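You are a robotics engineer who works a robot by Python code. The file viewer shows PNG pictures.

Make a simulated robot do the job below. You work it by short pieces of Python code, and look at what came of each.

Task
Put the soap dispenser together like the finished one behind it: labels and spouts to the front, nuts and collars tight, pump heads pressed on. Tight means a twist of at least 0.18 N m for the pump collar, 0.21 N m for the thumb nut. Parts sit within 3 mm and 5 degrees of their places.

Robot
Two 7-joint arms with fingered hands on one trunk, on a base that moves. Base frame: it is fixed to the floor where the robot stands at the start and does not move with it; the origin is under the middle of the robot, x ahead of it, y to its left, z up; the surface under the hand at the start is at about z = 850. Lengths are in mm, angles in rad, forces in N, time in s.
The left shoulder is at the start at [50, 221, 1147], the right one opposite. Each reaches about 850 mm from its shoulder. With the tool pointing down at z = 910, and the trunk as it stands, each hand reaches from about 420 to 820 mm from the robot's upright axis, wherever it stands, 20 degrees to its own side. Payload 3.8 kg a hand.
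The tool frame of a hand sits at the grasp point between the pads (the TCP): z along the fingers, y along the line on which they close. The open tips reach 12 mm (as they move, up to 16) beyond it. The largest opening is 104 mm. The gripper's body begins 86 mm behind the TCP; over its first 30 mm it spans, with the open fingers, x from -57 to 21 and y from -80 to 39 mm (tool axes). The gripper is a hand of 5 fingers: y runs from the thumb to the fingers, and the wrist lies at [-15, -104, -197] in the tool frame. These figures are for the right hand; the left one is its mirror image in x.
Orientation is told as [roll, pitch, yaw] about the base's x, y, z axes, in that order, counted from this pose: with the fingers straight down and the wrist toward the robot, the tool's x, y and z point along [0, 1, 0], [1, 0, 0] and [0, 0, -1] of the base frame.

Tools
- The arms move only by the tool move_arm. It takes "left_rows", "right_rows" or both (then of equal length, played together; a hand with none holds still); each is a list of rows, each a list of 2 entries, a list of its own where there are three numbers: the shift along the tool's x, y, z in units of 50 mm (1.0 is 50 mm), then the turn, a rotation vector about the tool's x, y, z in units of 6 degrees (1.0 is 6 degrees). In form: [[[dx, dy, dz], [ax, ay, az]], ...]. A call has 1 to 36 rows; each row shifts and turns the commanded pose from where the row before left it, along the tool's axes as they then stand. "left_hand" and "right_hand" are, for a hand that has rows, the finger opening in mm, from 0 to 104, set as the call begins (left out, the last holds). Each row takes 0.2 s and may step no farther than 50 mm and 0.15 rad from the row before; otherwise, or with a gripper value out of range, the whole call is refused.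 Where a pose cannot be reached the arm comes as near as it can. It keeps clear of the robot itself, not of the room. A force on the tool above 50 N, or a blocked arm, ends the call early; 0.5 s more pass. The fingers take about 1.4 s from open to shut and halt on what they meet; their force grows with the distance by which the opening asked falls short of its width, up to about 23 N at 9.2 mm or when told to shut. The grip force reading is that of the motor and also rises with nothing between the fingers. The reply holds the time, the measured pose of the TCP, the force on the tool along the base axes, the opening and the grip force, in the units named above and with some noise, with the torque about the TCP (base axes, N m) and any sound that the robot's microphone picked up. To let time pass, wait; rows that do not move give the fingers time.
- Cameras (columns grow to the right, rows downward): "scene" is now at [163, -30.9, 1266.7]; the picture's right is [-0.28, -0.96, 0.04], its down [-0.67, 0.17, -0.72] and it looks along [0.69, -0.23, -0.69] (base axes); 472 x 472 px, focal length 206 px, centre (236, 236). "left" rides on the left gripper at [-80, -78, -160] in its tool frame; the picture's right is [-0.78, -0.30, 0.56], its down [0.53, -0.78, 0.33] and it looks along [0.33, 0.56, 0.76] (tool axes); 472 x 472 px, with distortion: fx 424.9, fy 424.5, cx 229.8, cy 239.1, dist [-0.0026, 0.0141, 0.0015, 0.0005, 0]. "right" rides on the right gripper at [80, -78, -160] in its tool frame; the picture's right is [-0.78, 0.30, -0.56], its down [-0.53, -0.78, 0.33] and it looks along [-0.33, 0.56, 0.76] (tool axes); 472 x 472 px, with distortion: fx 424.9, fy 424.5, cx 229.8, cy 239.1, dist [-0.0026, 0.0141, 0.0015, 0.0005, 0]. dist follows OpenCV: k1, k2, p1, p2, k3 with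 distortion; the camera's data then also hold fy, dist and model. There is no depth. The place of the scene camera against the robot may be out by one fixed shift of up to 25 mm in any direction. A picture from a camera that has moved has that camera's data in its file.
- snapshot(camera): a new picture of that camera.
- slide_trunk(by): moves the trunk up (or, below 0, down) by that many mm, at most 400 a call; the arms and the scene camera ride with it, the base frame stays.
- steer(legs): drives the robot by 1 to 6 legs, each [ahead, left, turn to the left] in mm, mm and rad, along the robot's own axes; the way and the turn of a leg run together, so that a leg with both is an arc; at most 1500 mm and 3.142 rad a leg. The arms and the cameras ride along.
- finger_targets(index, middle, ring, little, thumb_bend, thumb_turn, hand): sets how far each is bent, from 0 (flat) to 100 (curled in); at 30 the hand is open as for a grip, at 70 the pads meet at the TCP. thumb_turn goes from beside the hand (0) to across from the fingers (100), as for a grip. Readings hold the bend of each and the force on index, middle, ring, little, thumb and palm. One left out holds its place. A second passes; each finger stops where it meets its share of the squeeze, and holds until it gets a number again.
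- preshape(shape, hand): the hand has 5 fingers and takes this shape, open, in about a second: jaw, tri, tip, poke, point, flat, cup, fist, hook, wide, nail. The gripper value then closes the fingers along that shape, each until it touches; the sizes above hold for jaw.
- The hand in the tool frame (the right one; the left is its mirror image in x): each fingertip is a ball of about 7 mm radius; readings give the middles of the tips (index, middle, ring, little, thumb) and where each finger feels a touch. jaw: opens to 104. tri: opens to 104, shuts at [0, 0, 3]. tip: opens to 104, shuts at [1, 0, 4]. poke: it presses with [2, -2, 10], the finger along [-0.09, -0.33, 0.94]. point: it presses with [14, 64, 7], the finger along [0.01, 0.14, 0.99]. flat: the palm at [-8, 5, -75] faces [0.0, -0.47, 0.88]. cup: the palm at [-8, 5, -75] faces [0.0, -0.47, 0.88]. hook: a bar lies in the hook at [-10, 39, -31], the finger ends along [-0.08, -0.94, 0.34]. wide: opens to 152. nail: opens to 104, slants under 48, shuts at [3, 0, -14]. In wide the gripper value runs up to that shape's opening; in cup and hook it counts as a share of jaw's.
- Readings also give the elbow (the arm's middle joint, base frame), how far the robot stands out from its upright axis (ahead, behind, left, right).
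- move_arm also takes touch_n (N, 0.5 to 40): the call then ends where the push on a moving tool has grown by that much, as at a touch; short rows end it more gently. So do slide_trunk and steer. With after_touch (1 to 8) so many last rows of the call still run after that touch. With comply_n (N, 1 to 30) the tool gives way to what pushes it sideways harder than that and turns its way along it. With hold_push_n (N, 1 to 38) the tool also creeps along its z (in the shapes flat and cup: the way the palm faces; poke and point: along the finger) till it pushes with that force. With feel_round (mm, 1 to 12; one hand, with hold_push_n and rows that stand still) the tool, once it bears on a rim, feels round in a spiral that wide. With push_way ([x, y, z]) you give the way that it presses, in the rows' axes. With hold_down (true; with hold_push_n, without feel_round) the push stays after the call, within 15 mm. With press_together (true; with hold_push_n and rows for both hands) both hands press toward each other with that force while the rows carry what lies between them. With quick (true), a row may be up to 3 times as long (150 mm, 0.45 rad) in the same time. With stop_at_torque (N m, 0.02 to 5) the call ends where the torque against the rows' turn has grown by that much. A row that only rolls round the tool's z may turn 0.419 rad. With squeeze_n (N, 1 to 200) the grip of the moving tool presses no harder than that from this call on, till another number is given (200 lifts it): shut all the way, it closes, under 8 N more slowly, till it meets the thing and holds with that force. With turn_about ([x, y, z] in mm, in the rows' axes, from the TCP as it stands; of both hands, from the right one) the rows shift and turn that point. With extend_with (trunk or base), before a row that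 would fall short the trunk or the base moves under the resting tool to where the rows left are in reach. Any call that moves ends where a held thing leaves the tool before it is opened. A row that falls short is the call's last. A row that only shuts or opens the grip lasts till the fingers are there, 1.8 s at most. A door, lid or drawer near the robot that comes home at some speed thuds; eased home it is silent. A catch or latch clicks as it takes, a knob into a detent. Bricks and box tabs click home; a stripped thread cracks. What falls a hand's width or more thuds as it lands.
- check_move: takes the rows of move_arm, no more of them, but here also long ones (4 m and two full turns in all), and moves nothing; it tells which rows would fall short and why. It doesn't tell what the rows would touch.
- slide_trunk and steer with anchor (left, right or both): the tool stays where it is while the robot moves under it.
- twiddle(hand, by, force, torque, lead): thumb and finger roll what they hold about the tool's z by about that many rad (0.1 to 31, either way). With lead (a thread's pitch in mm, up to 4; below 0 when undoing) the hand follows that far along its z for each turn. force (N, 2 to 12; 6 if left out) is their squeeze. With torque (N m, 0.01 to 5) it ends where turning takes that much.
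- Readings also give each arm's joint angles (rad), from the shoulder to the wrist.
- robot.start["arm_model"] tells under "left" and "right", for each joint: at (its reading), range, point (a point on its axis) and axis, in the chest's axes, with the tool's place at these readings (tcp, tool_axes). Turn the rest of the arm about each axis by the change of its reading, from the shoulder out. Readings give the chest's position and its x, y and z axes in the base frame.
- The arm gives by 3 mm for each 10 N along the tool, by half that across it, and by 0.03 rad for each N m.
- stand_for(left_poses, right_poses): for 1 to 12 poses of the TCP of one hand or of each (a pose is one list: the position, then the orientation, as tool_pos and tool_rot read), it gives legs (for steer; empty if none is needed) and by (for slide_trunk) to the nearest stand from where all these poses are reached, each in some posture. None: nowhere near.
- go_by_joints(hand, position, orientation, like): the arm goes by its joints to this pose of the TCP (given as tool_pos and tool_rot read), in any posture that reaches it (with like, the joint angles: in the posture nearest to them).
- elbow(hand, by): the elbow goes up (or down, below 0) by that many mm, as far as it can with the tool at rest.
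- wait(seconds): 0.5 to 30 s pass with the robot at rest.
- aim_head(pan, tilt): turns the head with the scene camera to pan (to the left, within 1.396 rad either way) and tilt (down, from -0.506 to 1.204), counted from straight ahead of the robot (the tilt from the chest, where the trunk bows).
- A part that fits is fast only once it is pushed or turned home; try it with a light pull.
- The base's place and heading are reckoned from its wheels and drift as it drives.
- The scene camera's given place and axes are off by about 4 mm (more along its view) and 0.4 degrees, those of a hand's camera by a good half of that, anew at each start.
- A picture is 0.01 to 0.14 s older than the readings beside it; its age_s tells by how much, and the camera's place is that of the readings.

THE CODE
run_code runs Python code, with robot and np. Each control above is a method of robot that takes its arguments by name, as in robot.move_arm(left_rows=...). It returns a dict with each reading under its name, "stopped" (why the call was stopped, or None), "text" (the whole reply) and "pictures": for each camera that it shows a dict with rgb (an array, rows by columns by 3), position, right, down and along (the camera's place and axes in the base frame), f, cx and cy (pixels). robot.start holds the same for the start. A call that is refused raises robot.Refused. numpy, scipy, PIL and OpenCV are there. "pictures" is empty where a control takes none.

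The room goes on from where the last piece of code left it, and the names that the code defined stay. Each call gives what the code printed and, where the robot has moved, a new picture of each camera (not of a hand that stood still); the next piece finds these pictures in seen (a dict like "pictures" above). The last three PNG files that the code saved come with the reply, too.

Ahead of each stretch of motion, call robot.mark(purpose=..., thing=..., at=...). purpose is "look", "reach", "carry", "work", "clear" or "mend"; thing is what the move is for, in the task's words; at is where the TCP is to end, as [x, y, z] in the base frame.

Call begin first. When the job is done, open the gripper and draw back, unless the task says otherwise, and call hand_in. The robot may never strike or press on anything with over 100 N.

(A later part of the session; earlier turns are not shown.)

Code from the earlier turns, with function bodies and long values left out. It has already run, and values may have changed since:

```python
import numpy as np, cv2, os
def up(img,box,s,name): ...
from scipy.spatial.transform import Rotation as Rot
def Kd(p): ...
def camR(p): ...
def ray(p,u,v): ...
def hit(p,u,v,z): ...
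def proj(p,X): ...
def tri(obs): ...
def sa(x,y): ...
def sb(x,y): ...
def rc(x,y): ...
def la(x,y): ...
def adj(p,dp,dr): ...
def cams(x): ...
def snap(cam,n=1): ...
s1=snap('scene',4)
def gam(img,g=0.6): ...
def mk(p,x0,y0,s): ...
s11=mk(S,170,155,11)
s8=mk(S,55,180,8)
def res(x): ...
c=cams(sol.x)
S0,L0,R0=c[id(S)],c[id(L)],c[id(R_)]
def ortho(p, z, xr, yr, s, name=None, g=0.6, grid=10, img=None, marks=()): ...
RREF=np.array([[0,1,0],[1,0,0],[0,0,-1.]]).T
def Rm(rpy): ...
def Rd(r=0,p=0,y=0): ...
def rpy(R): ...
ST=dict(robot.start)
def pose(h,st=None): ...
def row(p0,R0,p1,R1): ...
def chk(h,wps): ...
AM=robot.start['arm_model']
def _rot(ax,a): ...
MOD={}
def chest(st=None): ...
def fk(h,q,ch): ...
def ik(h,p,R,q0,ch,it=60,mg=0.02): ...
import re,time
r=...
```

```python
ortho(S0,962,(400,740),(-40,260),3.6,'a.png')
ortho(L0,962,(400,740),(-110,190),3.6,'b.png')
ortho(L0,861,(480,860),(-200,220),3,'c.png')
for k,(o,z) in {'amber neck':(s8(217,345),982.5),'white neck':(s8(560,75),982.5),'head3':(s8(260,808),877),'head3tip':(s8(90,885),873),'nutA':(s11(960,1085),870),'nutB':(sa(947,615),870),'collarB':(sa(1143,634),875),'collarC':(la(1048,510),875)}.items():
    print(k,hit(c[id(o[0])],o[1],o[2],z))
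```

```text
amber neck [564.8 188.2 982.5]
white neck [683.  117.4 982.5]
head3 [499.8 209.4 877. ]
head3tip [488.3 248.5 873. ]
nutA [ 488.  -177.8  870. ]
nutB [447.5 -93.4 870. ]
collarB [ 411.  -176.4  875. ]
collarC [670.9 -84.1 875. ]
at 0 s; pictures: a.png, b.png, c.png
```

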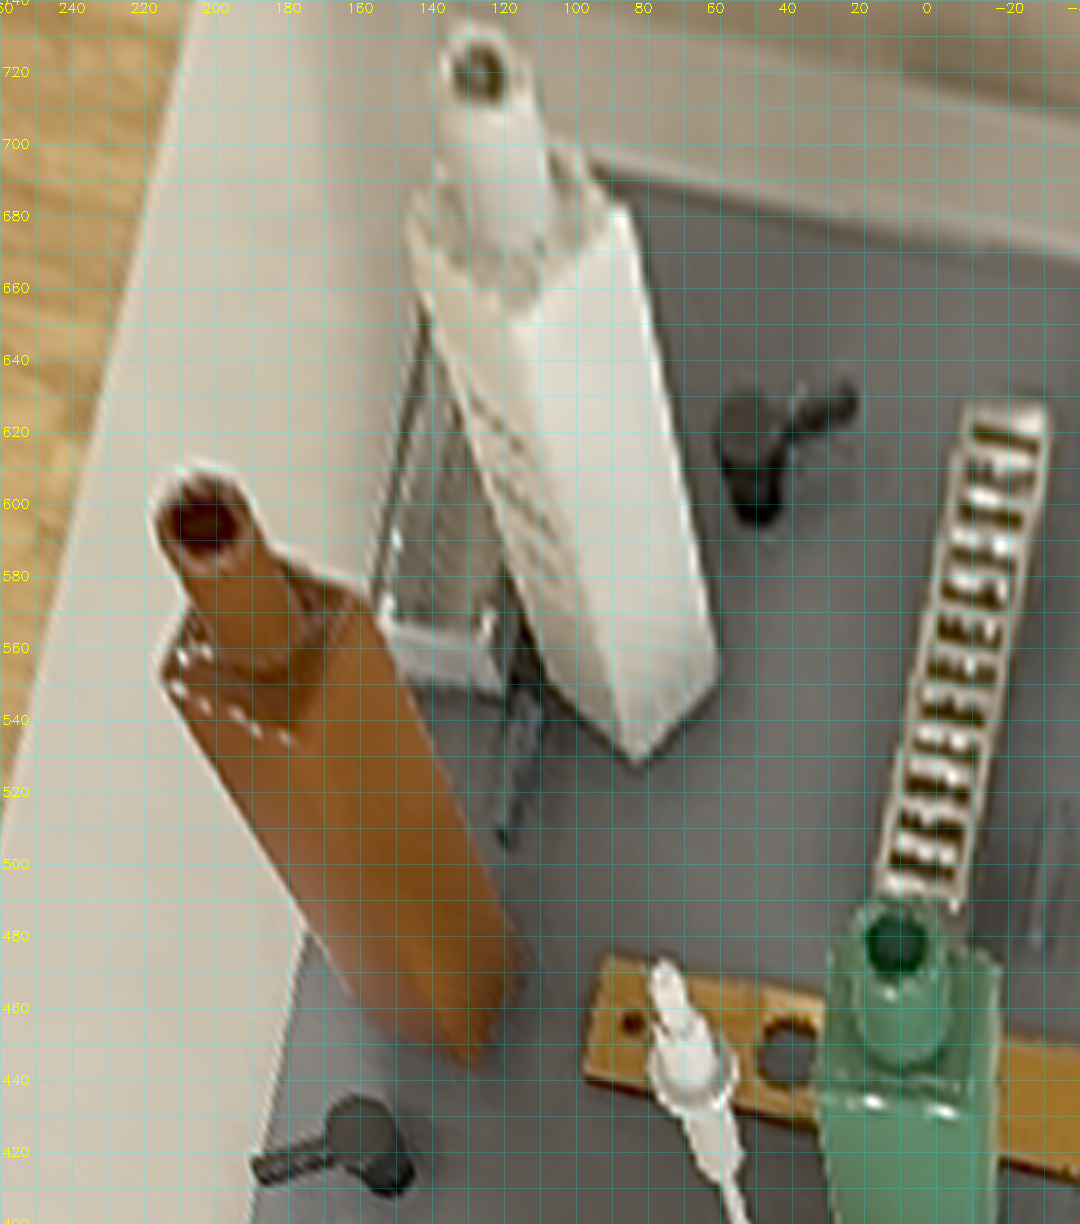

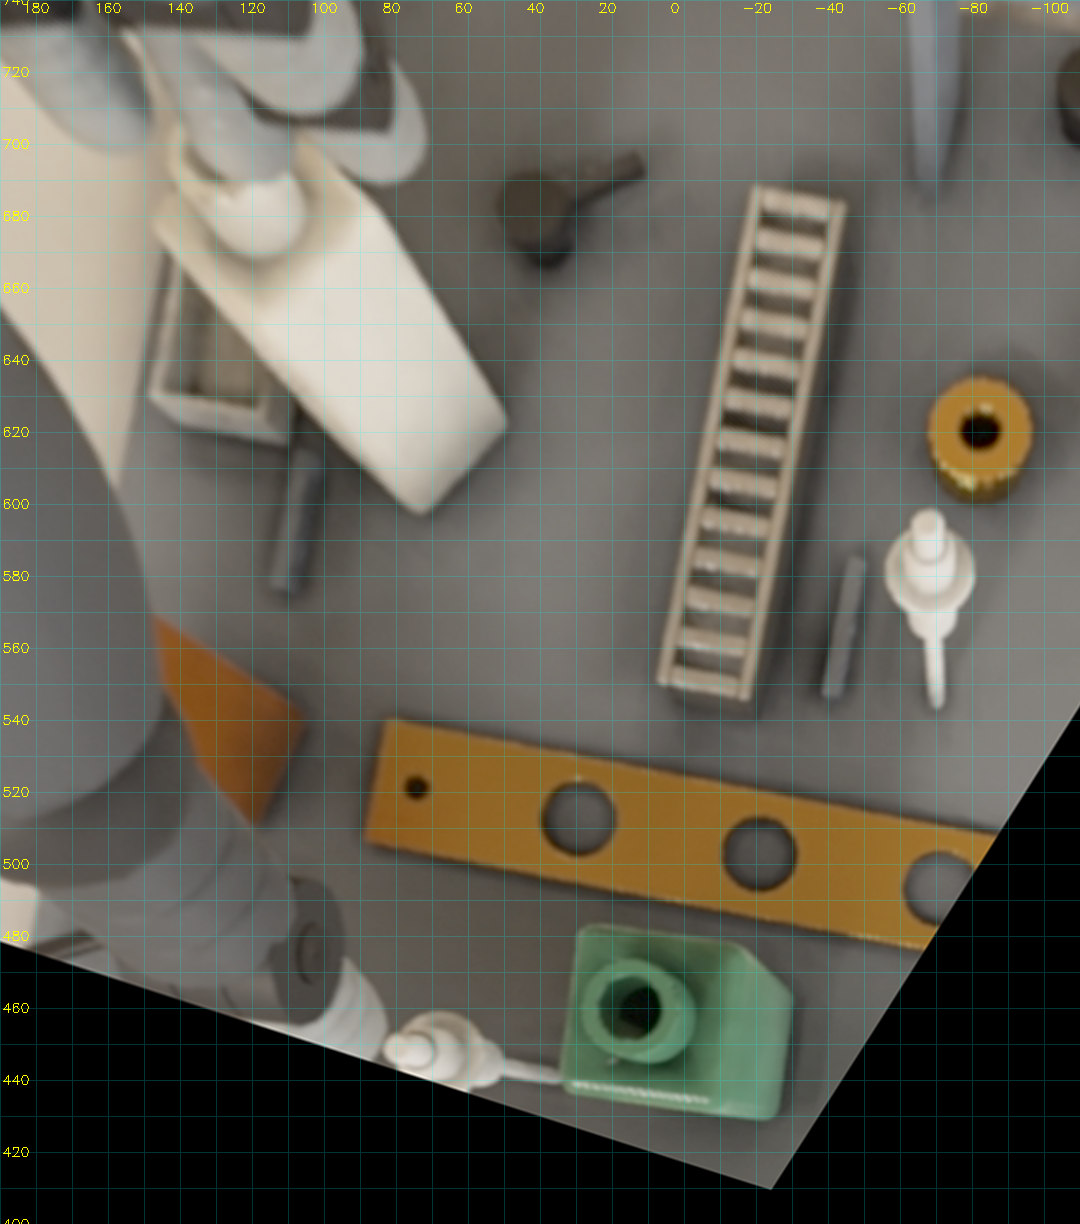

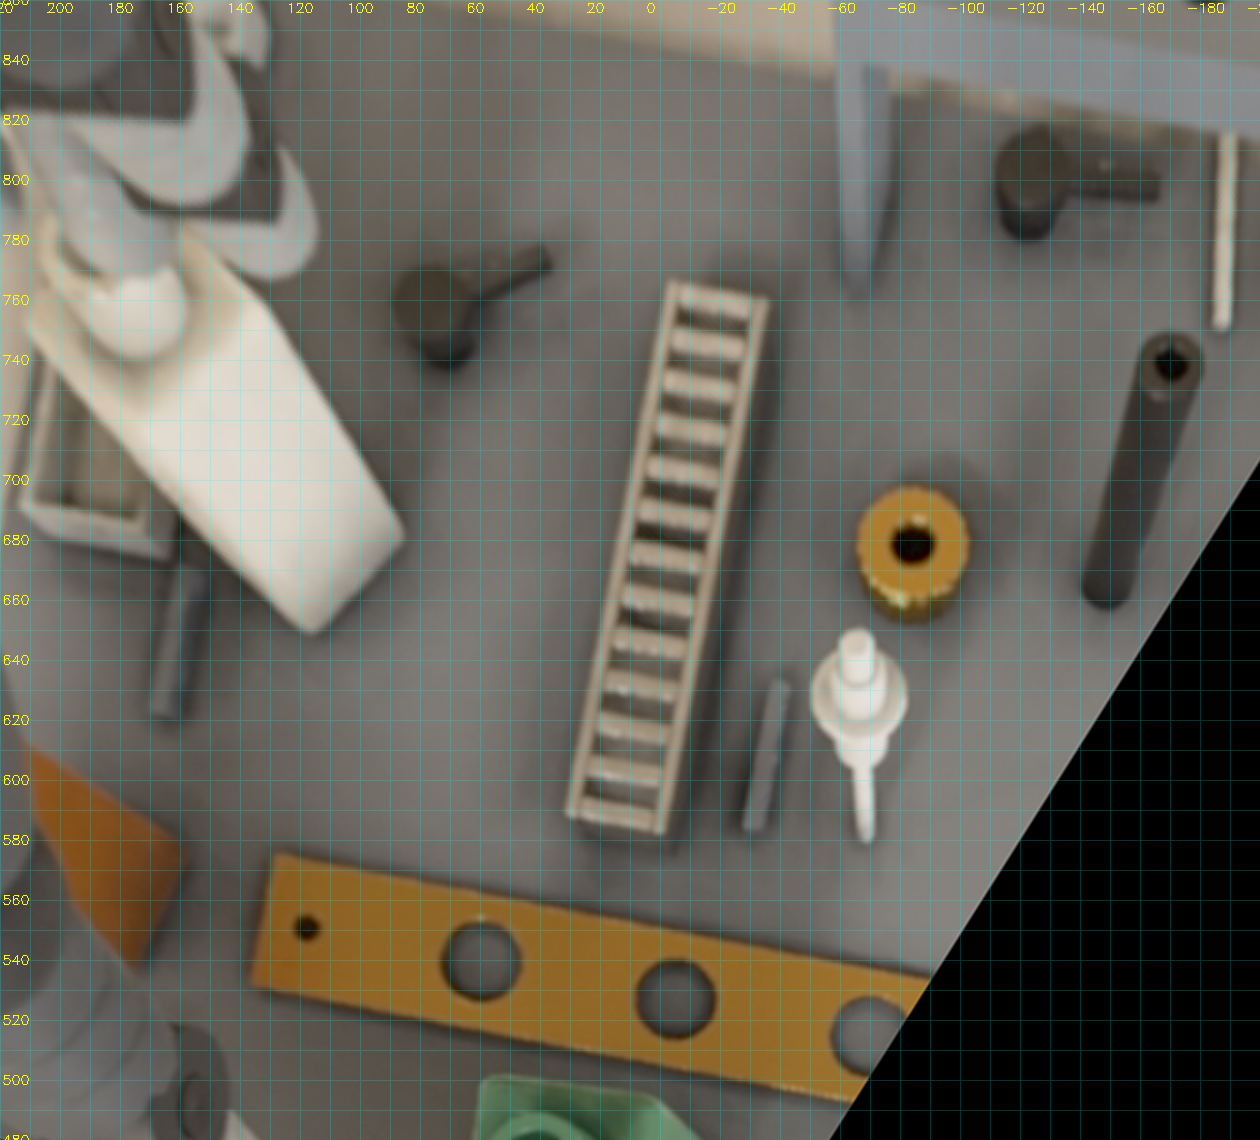

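```python
def Rz(a): return Rot.from_euler('z',a,degrees=True).as_matrix()
def ch_at(x,y,hd,dz=0):
    c0,C0=chest(robot.start); c0=c0.copy()
    if dz: c0=c0+np.array([-dz*.35,0,dz])
    return Rz(hd)@c0+[x,y,0],Rz(hd)@C0
SEEDS={'right':[np.array(robot.start['right_joint angles']),np.array([1.2,.8,.6,1.5,-.5,1.2,0]),np.array([1.67,.28,.92,1.74,-.92,2.0,-1.09]),np.array([1.2,.9,-.6,1.5,2,-1.2,0.5])]}
def yawrange(h,p,ch,f=lambda y:Rd(0,0,y),ys=range(-180,181,15)):
    ok=[]
    for y in ys:
        for s in SEEDS[h]:
            q,e,er,pts=ik(h,p,f(y),s,ch,it=30,mg=.05)
            if e<1 and er<.01 and q[3]>.35: ok.append(y);break
    return ok
def rs(ok):
    o=[];
    for y in ok:
        if o and y-o[-1][1]<=15:o[-1][1]=y
        else:o.append([y,y])
    return o
LOC={'tray':(767,169,868),'white':(683,117,972),'amber':(565,188,972),'head3':(500,209,872),'head1':(747,72,872),'green':(457,9,972),'collarB':(411,-176,868),'slot':(476,-445,872),'pock3':(538,-511,1000),'rod2':(538,-570,1080),'rod1':(538,-320,1080)}
t0=time.time()
for stand in [(110,100,0),(90,40,0),(90,0,-13)]:
    ch=ch_at(*stand); print(stand)
    for k,p in LOC.items(): print('  ',k,rs(yawrange('right',p,ch)))
print(time.time()-t0)
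```

```text
(110, 100, 0)
   tray [[-30, 60]]
   white [[-90, 120]]
   amber [[-180, -180], [-90, 180]]
   head3 [[-180, 180]]
   head1 [[-60, 90]]
   green [[-180, -165], [-105, -45], [75, 180]]
   collarB [[-180, -105], [60, 180]]
   slot [[-180, 180]]
   pock3 [[-180, 75], [180, 180]]
   rod2 [[-150, 30]]
   rod1 [[-180, 150], [180, 180]]
(90, 40, 0)
   tray [[15, 30]]
   white [[-60, 105]]
   amber [[-45, 150]]
   head3 [[-45, 165]]
   head1 [[-45, 75]]
   green [[-180, -150], [-120, 180]]
   collarB [[-180, -75], [75, 180]]
   slot [[-180, 180]]
   pock3 [[-180, 105], [180, 180]]
   rod2 [[-165, 60]]
   rod1 [[-165, 150]]
(90, 0, -13)
   tray []
   white [[15, 60]]
   amber [[15, 90]]
   head3 [[15, 105]]
   head1 []
   green [[-180, 180]]
   collarB [[-180, -180], [-75, -45], [45, 180]]
   slot [[-180, 180]]
   pock3 [[-165, 90]]
   rod2 [[-150, 60]]
   rod1 [[-135, 135]]
49.225268602371216
at 0 s; pictures: none, as the robot has not moved
```

```python
def Ry_t(a): return Rot.from_euler('y',a,degrees=True).as_matrix()
def Rx_t(a): return Rot.from_euler('x',a,degrees=True).as_matrix()
PARK=(np.array([330,380,1120.]),Rd(0,0,-30))
def chks(stand,wps,park=True):
    x,y,hd=stand; Rs=Rz(hd)
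    p,R=pose('right'); rows=[row(p,R,p,R)]
    for p1,R1 in wps:
        p1=Rs.T@(np.array(p1,float)-[x,y,0]);R1=Rs.T@R1
        rows.append(row(p,R,p1,R1)); p,R=p1,R1
    kw={'right_rows':rows}
    if park:
        lp,lR=pose('left'); kw['left_rows']=[row(lp,lR,*PARK)]+[[[0,0,0],[0,0,0]]]*(len(rows)-1)
    t=robot.check_move(**kw)['text']
    return ' | '.join(l[:260] for l in t.split('\n') if 'fingertips' not in l)
def pp(p,R,p2,R2,z=1110):
    return [((p[0],p[1],max(z,p[2])),R),(p,R),((p[0],p[1],max(z,p[2])),R),((p2[0],p2[1],max(z,p2[2])),R2),(p2,R2)]
TESTS={
'tray':pp((767,169,868),Rd(0,0,79.5)@Ry_t(-25),(476,-445,872),Rd()@Ry_t(-25),1020),
'grate':pp((663,-6,876),Rd(0,0,79.5),(476,-445,880),Rd(),1020),
'white':pp((683,117,972),Rd(0,0,0),(538,-445,975),Rd(0,0,44)),
'amber':pp((565,188,972),Rd(0,0,90),(538,-379,975),Rd(0,0,-65)),
'amber2':pp((565,188,972),Rd(0,0,-20),(538,-379,975),Rd(0,0,95)),
'green':pp((457,9,972),Rd(0,0,95),(538,-511,975),Rd(0,0,-80)),
'green2':pp((457,9,972),Rd(0,0,-30),(538,-511,975),Rd(0,0,65)),
'plate':pp((527,-6,862),Rd(0,0,-10),(538,-445,970),Rd(0,0,0),1030),
'nutB':pp((447,-93,866),Rd(0,0,60),(538,-570,990),Rd(0,0,0),1030),
'collarB':pp((411,-176,866),Rd(0,0,70),(538,-511,990),Rd(0,0,0),1050),
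'pump2':pp((447,68,965),Rd(0,0,70),(538,-511,1000),Rd(0,0,0),1120),
'head3':pp((500,209,872),Rd(0,0,15),(538,-379,1015),Rd(0,0,90),1060),
'head1':pp((747,72,872),Rd(0,0,27),(538,-511,1015),Rd(0,0,-90),1060),
}
for stand in [(80,70,0)]:
    for k,w in TESTS.items(): print(stand,k,chks(stand,w))
```

```text
(80, 70, 0) tray every row is in reach
(80, 70, 0) grate every row is in reach
(80, 70, 0) white every row is in reach
(80, 70, 0) amber every row is in reach
(80, 70, 0) amber2 every row is in reach
(80, 70, 0) green every row is in reach
(80, 70, 0) green2 every row is in reach
(80, 70, 0) plate every row is in reach
(80, 70, 0) nutB every row is in reach
(80, 70, 0) collarB every row is in reach
(80, 70, 0) pump2 every row is in reach
(80, 70, 0) head3 every row is in reach
(80, 70, 0) head1 every row is in reach
at 0 s; pictures: scene
```

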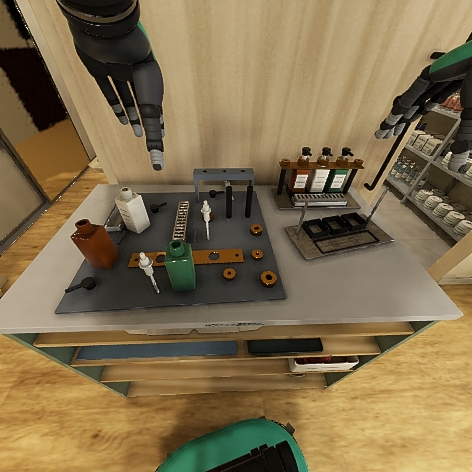

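```python
from scipy.spatial.transform import Slerp
CMD={h:pose(h) for h in ('left','right')}
def dense(p0,R0,wps,rad=40):
    Ps=[np.array(p0,float)]+[np.array(w[0],float) for w in wps]; Rs=[R0]+[w[1] for w in wps]
    n=len(Ps); sl=Slerp(range(n),Rot.from_matrix(np.array(Rs)))
    def lin(t):
        i=min(int(t),n-2); return Ps[i]+(Ps[i+1]-Ps[i])*(t-i)
    ts=np.linspace(0,n-1,200*(n-1)+1); P=np.array([lin(t) for t in ts])
    for i in range(1,n-1):
        r=wps[i-1][2] if len(wps[i-1])>2 else rad
        la=np.linalg.norm(Ps[i]-Ps[i-1]);lb=np.linalg.norm(Ps[i+1]-Ps[i])
        if r<=0 or la<1e-6 or lb<1e-6: continue
        a=min(r/la,.5);b=min(r/lb,.5); A=lin(i-a);B=lin(i+b)
        m=(ts>=i-a)&(ts<=i+b); u=np.where(ts[m]<i,.5*(ts[m]-(i-a))/a,.5+.5*(ts[m]-i)/b)[:,None]
        P[m]=(1-u)**2*A+2*u*(1-u)*Ps[i]+u**2*B
    return P,sl(ts)
def path(p0,R0,wps,v=42,w=0.125,rad=40,ease=2.0,n=None):
    P,Rr=dense(p0,R0,wps,rad)
    ds=np.maximum(np.linalg.norm(np.diff(P,axis=0),axis=1)/v,(Rr[:-1].inv()*Rr[1:]).magnitude()/w)+1e-9
    s=np.r_[0,np.cumsum(ds)]; T=s[-1]
    N=n or max(1,int(np.ceil(T+(ease if T>1.0 else 0))))
    k=np.arange(N)+.5; vel=np.minimum(1,np.minimum(k,N-k)/max(ease,1e-6)) if N>2 else np.ones(N)
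    cs=np.cumsum(vel)/vel.sum()*T
    idx=np.interp(cs,s,np.arange(len(s)))
    sl=Slerp(np.arange(len(s)),Rr); Ro=sl(np.clip(idx,0,len(s)-1)).as_matrix()
    Po=np.stack([np.interp(idx,np.arange(len(s)),P[:,j]) for j in range(3)],1)
    return list(zip(Po,Ro))
def torows(p,R,ps):
    rows=[]
    for p1,R1 in ps: rows.append(row(p,R,p1,R1)); p,R=p1,R1
    return rows
LOG=[]
def upd(r):
    global ST
    ST={**ST,**{k:v for k,v in r.items() if k!='pictures'}}; LOG.append(r); return r
def show(r,h='right'):
    print('t',r.get('t'),'stop:',r['stopped'],'| pos',r.get(h+'_tool_pos'),'rpy',np.degrees(r.get(h+'_tool_rot')),'F',r.get(h+'_force'),'T',r.get(h+'_torque'),'open',r.get(h+'_opening'),'gf',r.get(h+'_grasp_force'),'ff',r.get(h+'_finger forces'))
    known=set(robot.start.keys())
    for k,v in r.items():
        if k not in known: print('   ',k,':',v)
def go(wps,h='right',v=42,w=0.125,rad=40,ease=2.0,hand=None,still=0,check=False,quiet=False,**kw):
    p,R=CMD[h]; ps=path(p,R,wps,v,w,rad,ease); ps+= [ps[-1]]*still
    rows=torows(p,R,ps)
    if check:
        t=robot.check_move(**{h+'_rows':rows[:36] if len(rows)<=36 else torows(p,R,ps[1::2]+[ps[-1]])})['text']; print(len(rows),'rows:',t); return
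    for i in range(0,len(rows),36):
        a={h+'_rows':rows[i:i+36],**kw}
        if hand is not None and i==0: a[h+'_hand']=hand
        r=upd(robot.move_arm(**a))
        if r['stopped']: break
    if r['stopped'] or any(k in kw for k in ('comply_n','hold_push_n')): CMD[h]=pose(h)
    else: CMD[h]=ps[-1]
    if not quiet: show(r,h)
    return r
TESTS['tray']=pp((762,150,868),Rd(0,0,79.5)@Ry_t(-14),(457,-445,870),Rd()@Ry_t(-14),1020)
TESTS['sleeve']=pp((656,-208,950),Rd(0,0,0),(538,-570,955),Rd(0,0,0),1095)
for k,w in TESTS.items(): print(k,chks((95,80,0),w))
go([((390,390,1100),Rd(0,0,-100))],h='left',check=True)
```

```text
tray every row is in reach
grate every row is in reach
white every row is in reach
amber every row is in reach
amber2 every row is in reach
green every row is in reach
green2 every row is in reach
plate every row is in reach
nutB every row is in reach
collarB every row is in reach
pump2 every row is in reach
head3 every row is in reach
head1 every row is in reach
sleeve every row is in reach
16 rows: every row is in reach
left fingertips at the last pose, as now bent (base frame): [[373.0, 334.0, 1097.0], [389.0, 330.0, 1096.0], [406.0, 326.0, 1100.0], [421.0, 327.0, 1119.0], [399.0, 448.0, 1098.0]]
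at 0 s; pictures: scene
```

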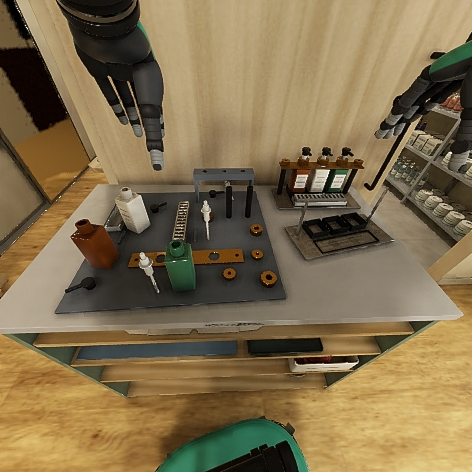

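```python
robot.mark(purpose='reach',thing='drip tray',at=[486,-271,1165])
r=upd(robot.steer(legs=[[95,80,0]])); print(r['text'])
PICS={}
PICS['drv']={k:v for k,v in r['pictures'].items()}
print(r['pictures'].keys())
for h in CMD: CMD[h]=pose(h)
robot.mark(purpose='clear',thing='left hand out of the way',at=[485,470,1100])
r=go([((485,470,1100),Rd(0,0,-100))],h='left')
print(r['pictures'].keys())
```

```text
t: 1.6
left_tool_pos: [589.0, 85.0, 1152.9]
left_tool_rot: [0.002, -0.003, 0.001]
left_force: [0.3, -0.2, -0.1]
left_torque: [0.02, -0.03, -0.01]
left_opening: 103.9
left_grasp_force: 0.1
left_shape: jaw
left_bend: [30.0, 30.0, 30.0, 30.0, 30.0, 97.0]
left_finger forces: [0.1, 0.0, 0.0, 0.1, 0.0, 0.1]
left_fingertips: [[-5.3, 58.4, 3.0], [10.4, 58.8, 4.0], [28.4, 60.7, 0.7], [42.8, 57.6, -19.1], [0.7, -58.8, 2.3]]
left_joint angles: [1.674, 0.276, -0.925, 1.738, 0.925, -2.011, 1.091]
left_elbow: [428.2, 362.1, 1155.2]
right_tool_pos: [481.5, -272.0, 1166.9]
right_tool_rot: [0.001, -0.001, 0.0]
right_force: [-1.0, 0.3, 0.7]
right_torque: [0.03, -0.02, 0.05]
right_opening: 103.7
right_grasp_force: 0.1
right_shape: jaw
right_bend: [30.0, 30.0, 30.0, 30.0, 30.0, 97.0]
right_finger forces: [0.0, 0.1, 0.0, 0.0, 0.0, 0.1]
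right_fingertips: [[6.0, 58.0, 3.4], [-10.5, 59.4, 3.7], [-27.8, 58.3, -0.1], [-43.3, 57.0, -18.7], [0.5, -58.4, 2.2]]
right_joint angles: [0.834, 1.962, -0.127, 2.142, 1.868, -1.302, 0.496]
right_elbow: [99.8, -410.7, 1249.6]
trunk travel left (down, up): [-225.0, 231.0]
robot x, y, heading: [95.1, 81.7, -0.002]
stands out: [571.0, 384.0, 352.0, 571.0]
chest position: [102.8, 79.5, 1151.5]
chest axes: [[0.9903, 0.0014, -0.1389], [-0.0012, 1.0, 0.0014], [0.1389, -0.0012, 0.9903]]
head pan, tilt: [-0.288, 0.628]
dict_keys([])
t 5.2 stop: None | pos [486.3, 470.7, 1099.6] rpy [   0.    -0.3 -100.1] F [-1.0, 0.2, 0.1] T [0.0, 0.02, -0.02] open 103.9 gf 0.0 ff [0.1, 0.0, 0.0, 0.0, 0.1, 0.1]
    left joints allow a turn about the tool's z of : [0.0, -4.538]
dict_keys([])
at 5 s; pictures: scene, right, left
```

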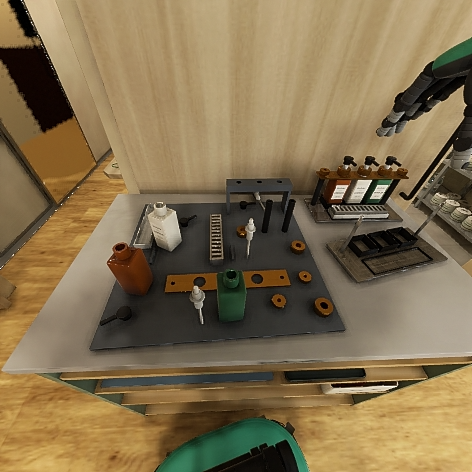

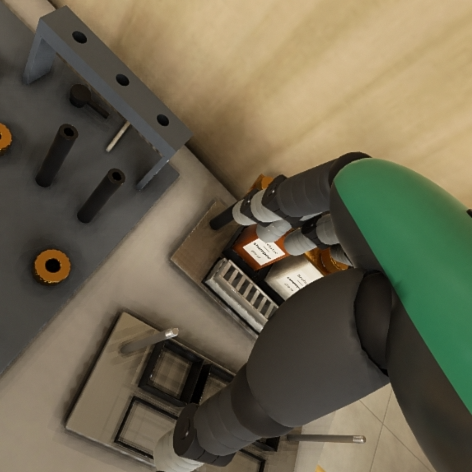

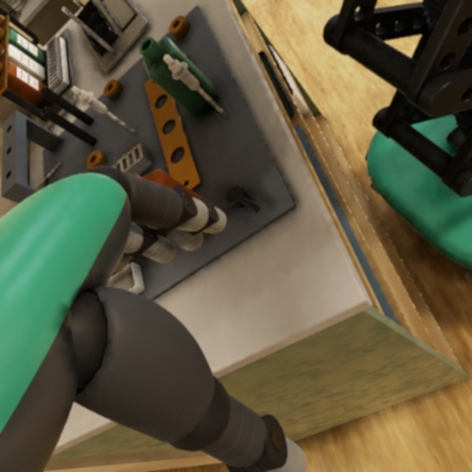

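```python
P1={k:snap(k,3) for k in ('scene','left','right')}
np.set_printoptions(precision=4)
for k,p in P1.items(): print(k,p['position'],seen[k]['position'],p['right'],p['down'],p['along'])
np.set_printoptions(precision=1)
up(gam(P1['left']['rgb']),(0,0,260,310),4.3,'a.png')
up(gam(P1['right']['rgb']),(0,0,220,240),5.5,'b.png')
up(gam(P1['scene']['rgb']),(85,165,350,350),5,'c.png')
```

```text
scene [ 257.2   50.1 1264.2] [ 257.2   50.1 1264.2] [-0.2791 -0.9594  0.0406] [-0.6743  0.1657 -0.7196] [ 0.6837 -0.2282 -0.6932]
left [ 419.3  561.8 1256.1] [ 419.3  561.8 1256.1] [-0.7125  0.4237 -0.5593] [ 0.6627  0.6682 -0.3382] [ 0.2303 -0.6116 -0.7568]
right [ 407.7 -188.7 1324. ] [ 407.7 -188.7 1324. ] [ 0.2966 -0.7751  0.5578] [-0.7754 -0.5365 -0.3331] [ 0.5575 -0.3337 -0.7601]
at 5 s; pictures: a.png, b.png, c.png
```

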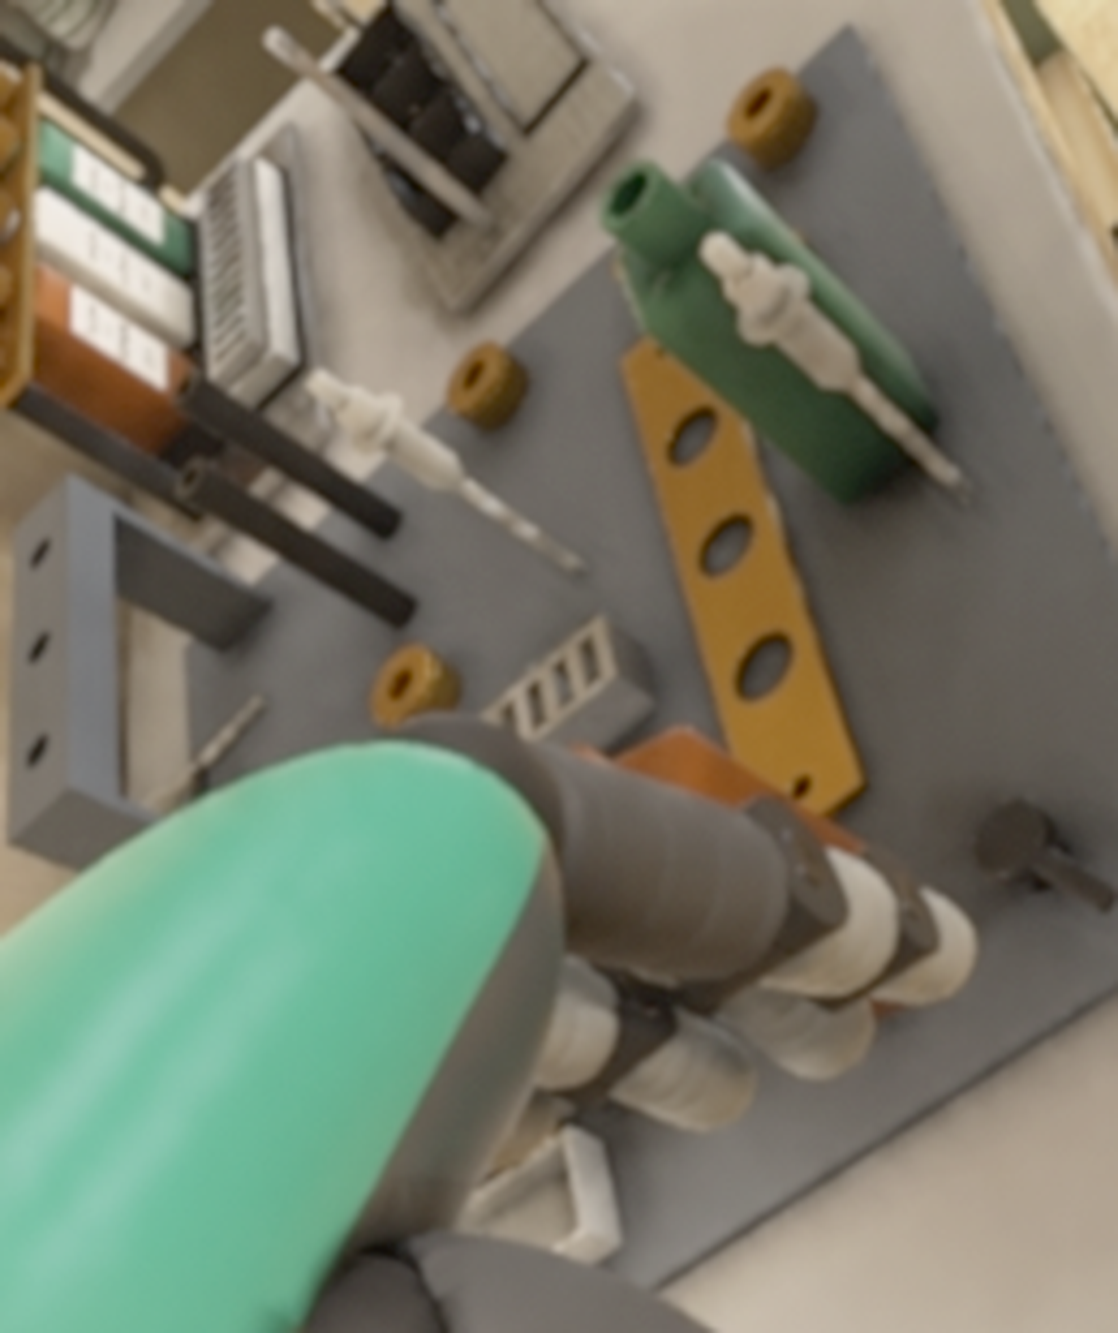

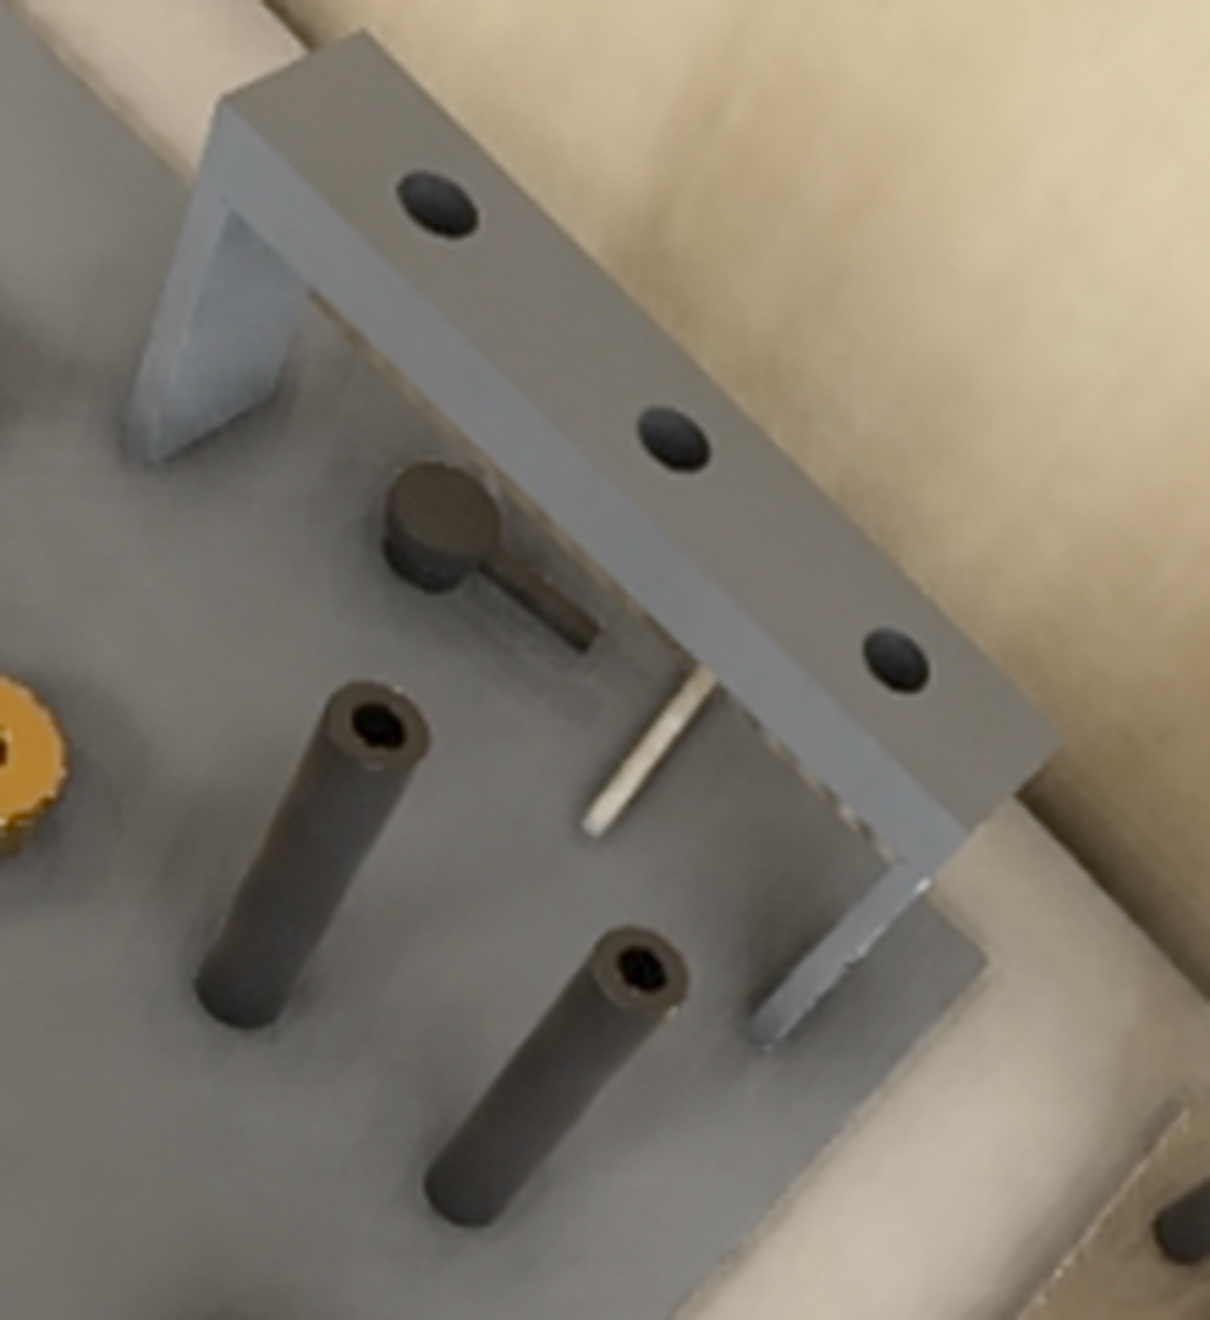

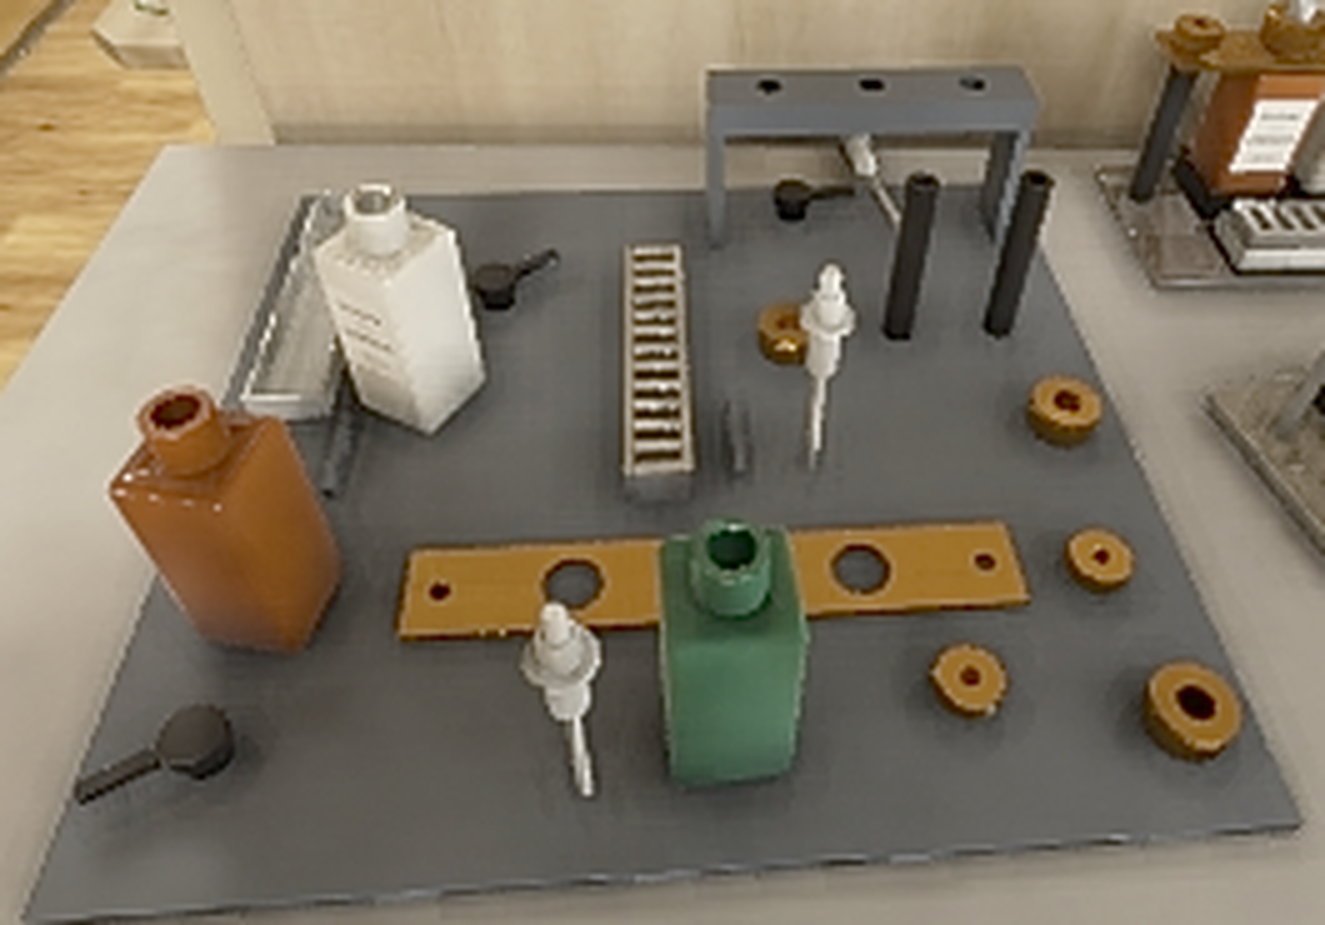

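```python
print(LOG[-1]['text'])
print(P1['right']['_r'].keys())
print(P1['right']['age_s'])
```

```text
t: 5.2
left_tool_pos: [486.3, 470.7, 1099.6]
left_tool_rot: [0.0, -0.006, -1.747]
left_force: [-1.0, 0.2, 0.1]
left_torque: [0.0, 0.02, -0.02]
left_opening: 103.9
left_grasp_force: 0.0
left_shape: jaw
left_bend: [30.0, 30.0, 30.0, 30.0, 30.0, 97.0]
left_finger forces: [0.1, 0.0, 0.0, 0.0, 0.1, 0.1]
left_fingertips: [[-5.3, 58.4, 3.0], [10.4, 58.8, 4.0], [28.4, 60.7, 0.7], [42.8, 57.6, -19.1], [0.7, -58.8, 2.3]]
left_joint angles: [1.307, 1.333, -0.637, 1.55, 2.183, -2.007, -1.257]
left_elbow: [231.4, 584.1, 1133.0]
right_tool_pos: [484.4, -269.6, 1165.2]
right_tool_rot: [-0.001, -0.001, 0.001]
right_force: [0.2, 0.2, 1.2]
right_torque: [0.0, -0.02, -0.01]
right_opening: 103.7
right_grasp_force: 0.0
right_shape: jaw
right_bend: [30.0, 30.0, 30.0, 30.0, 30.0, 97.0]
right_finger forces: [0.0, 0.1, 0.0, 0.1, 0.1, 0.1]
right_fingertips: [[6.0, 58.0, 3.4], [-10.5, 59.4, 3.7], [-27.8, 58.3, -0.1], [-43.3, 57.0, -18.7], [0.5, -58.4, 2.2]]
right_joint angles: [0.836, 1.963, -0.119, 2.138, 1.873, -1.307, 0.494]
right_elbow: [98.9, -413.4, 1244.9]
left joints allow a turn about the tool's z of: [0.0, -4.538]
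trunk travel left (down, up): [-225.0, 231.0]
robot x, y, heading: [95.2, 81.7, -0.002]
stands out: [478.0, 384.0, 561.0, 569.0]
chest position: [104.7, 80.0, 1152.0]
chest axes: [[0.9897, 0.0014, -0.1434], [-0.0014, 1.0, 0.0001], [0.1434, 0.0001, 0.9897]]
head pan, tilt: [-0.288, 0.628]
dict_keys(['stopped', 'text', 'taken', 'pictures'])
0.106
at 5 s; pictures: none, as the robot has not moved
```

```python
robot.mark(purpose='look',thing='amber bottle label',at=[485,470,1100])
r=upd(robot.preshape(shape='fist',hand='left')); print(r['left_fingertips'],r['left_bend'],r['right_tool_pos'],r['right_tool_rot'])
P1b={k:snap(k,3) for k in ('left','right')}
print(P1b['right']['position'],P1b['left']['position'],r['left_tool_pos'])
up(gam(P1b['left']['rgb']),(60,100,320,330),4.5,'a.png')
```

```text
[[-6.2, -5.9, -53.2], [9.1, -6.8, -55.0], [25.1, -9.3, -58.6], [36.6, -10.0, -60.5], [-20.9, 20.1, -18.1]] [97.0, 99.0, 98.0, 96.0, 87.0, 64.0] [484.5, -269.4, 1164.9] [-0.001, 0.001, 0.001]
[ 407.9 -188.5 1323.7] [ 420.5  564.1 1257.1] [486.7, 469.6, 1099.6]
at 7 s; pictures: scene, left, a.png
```

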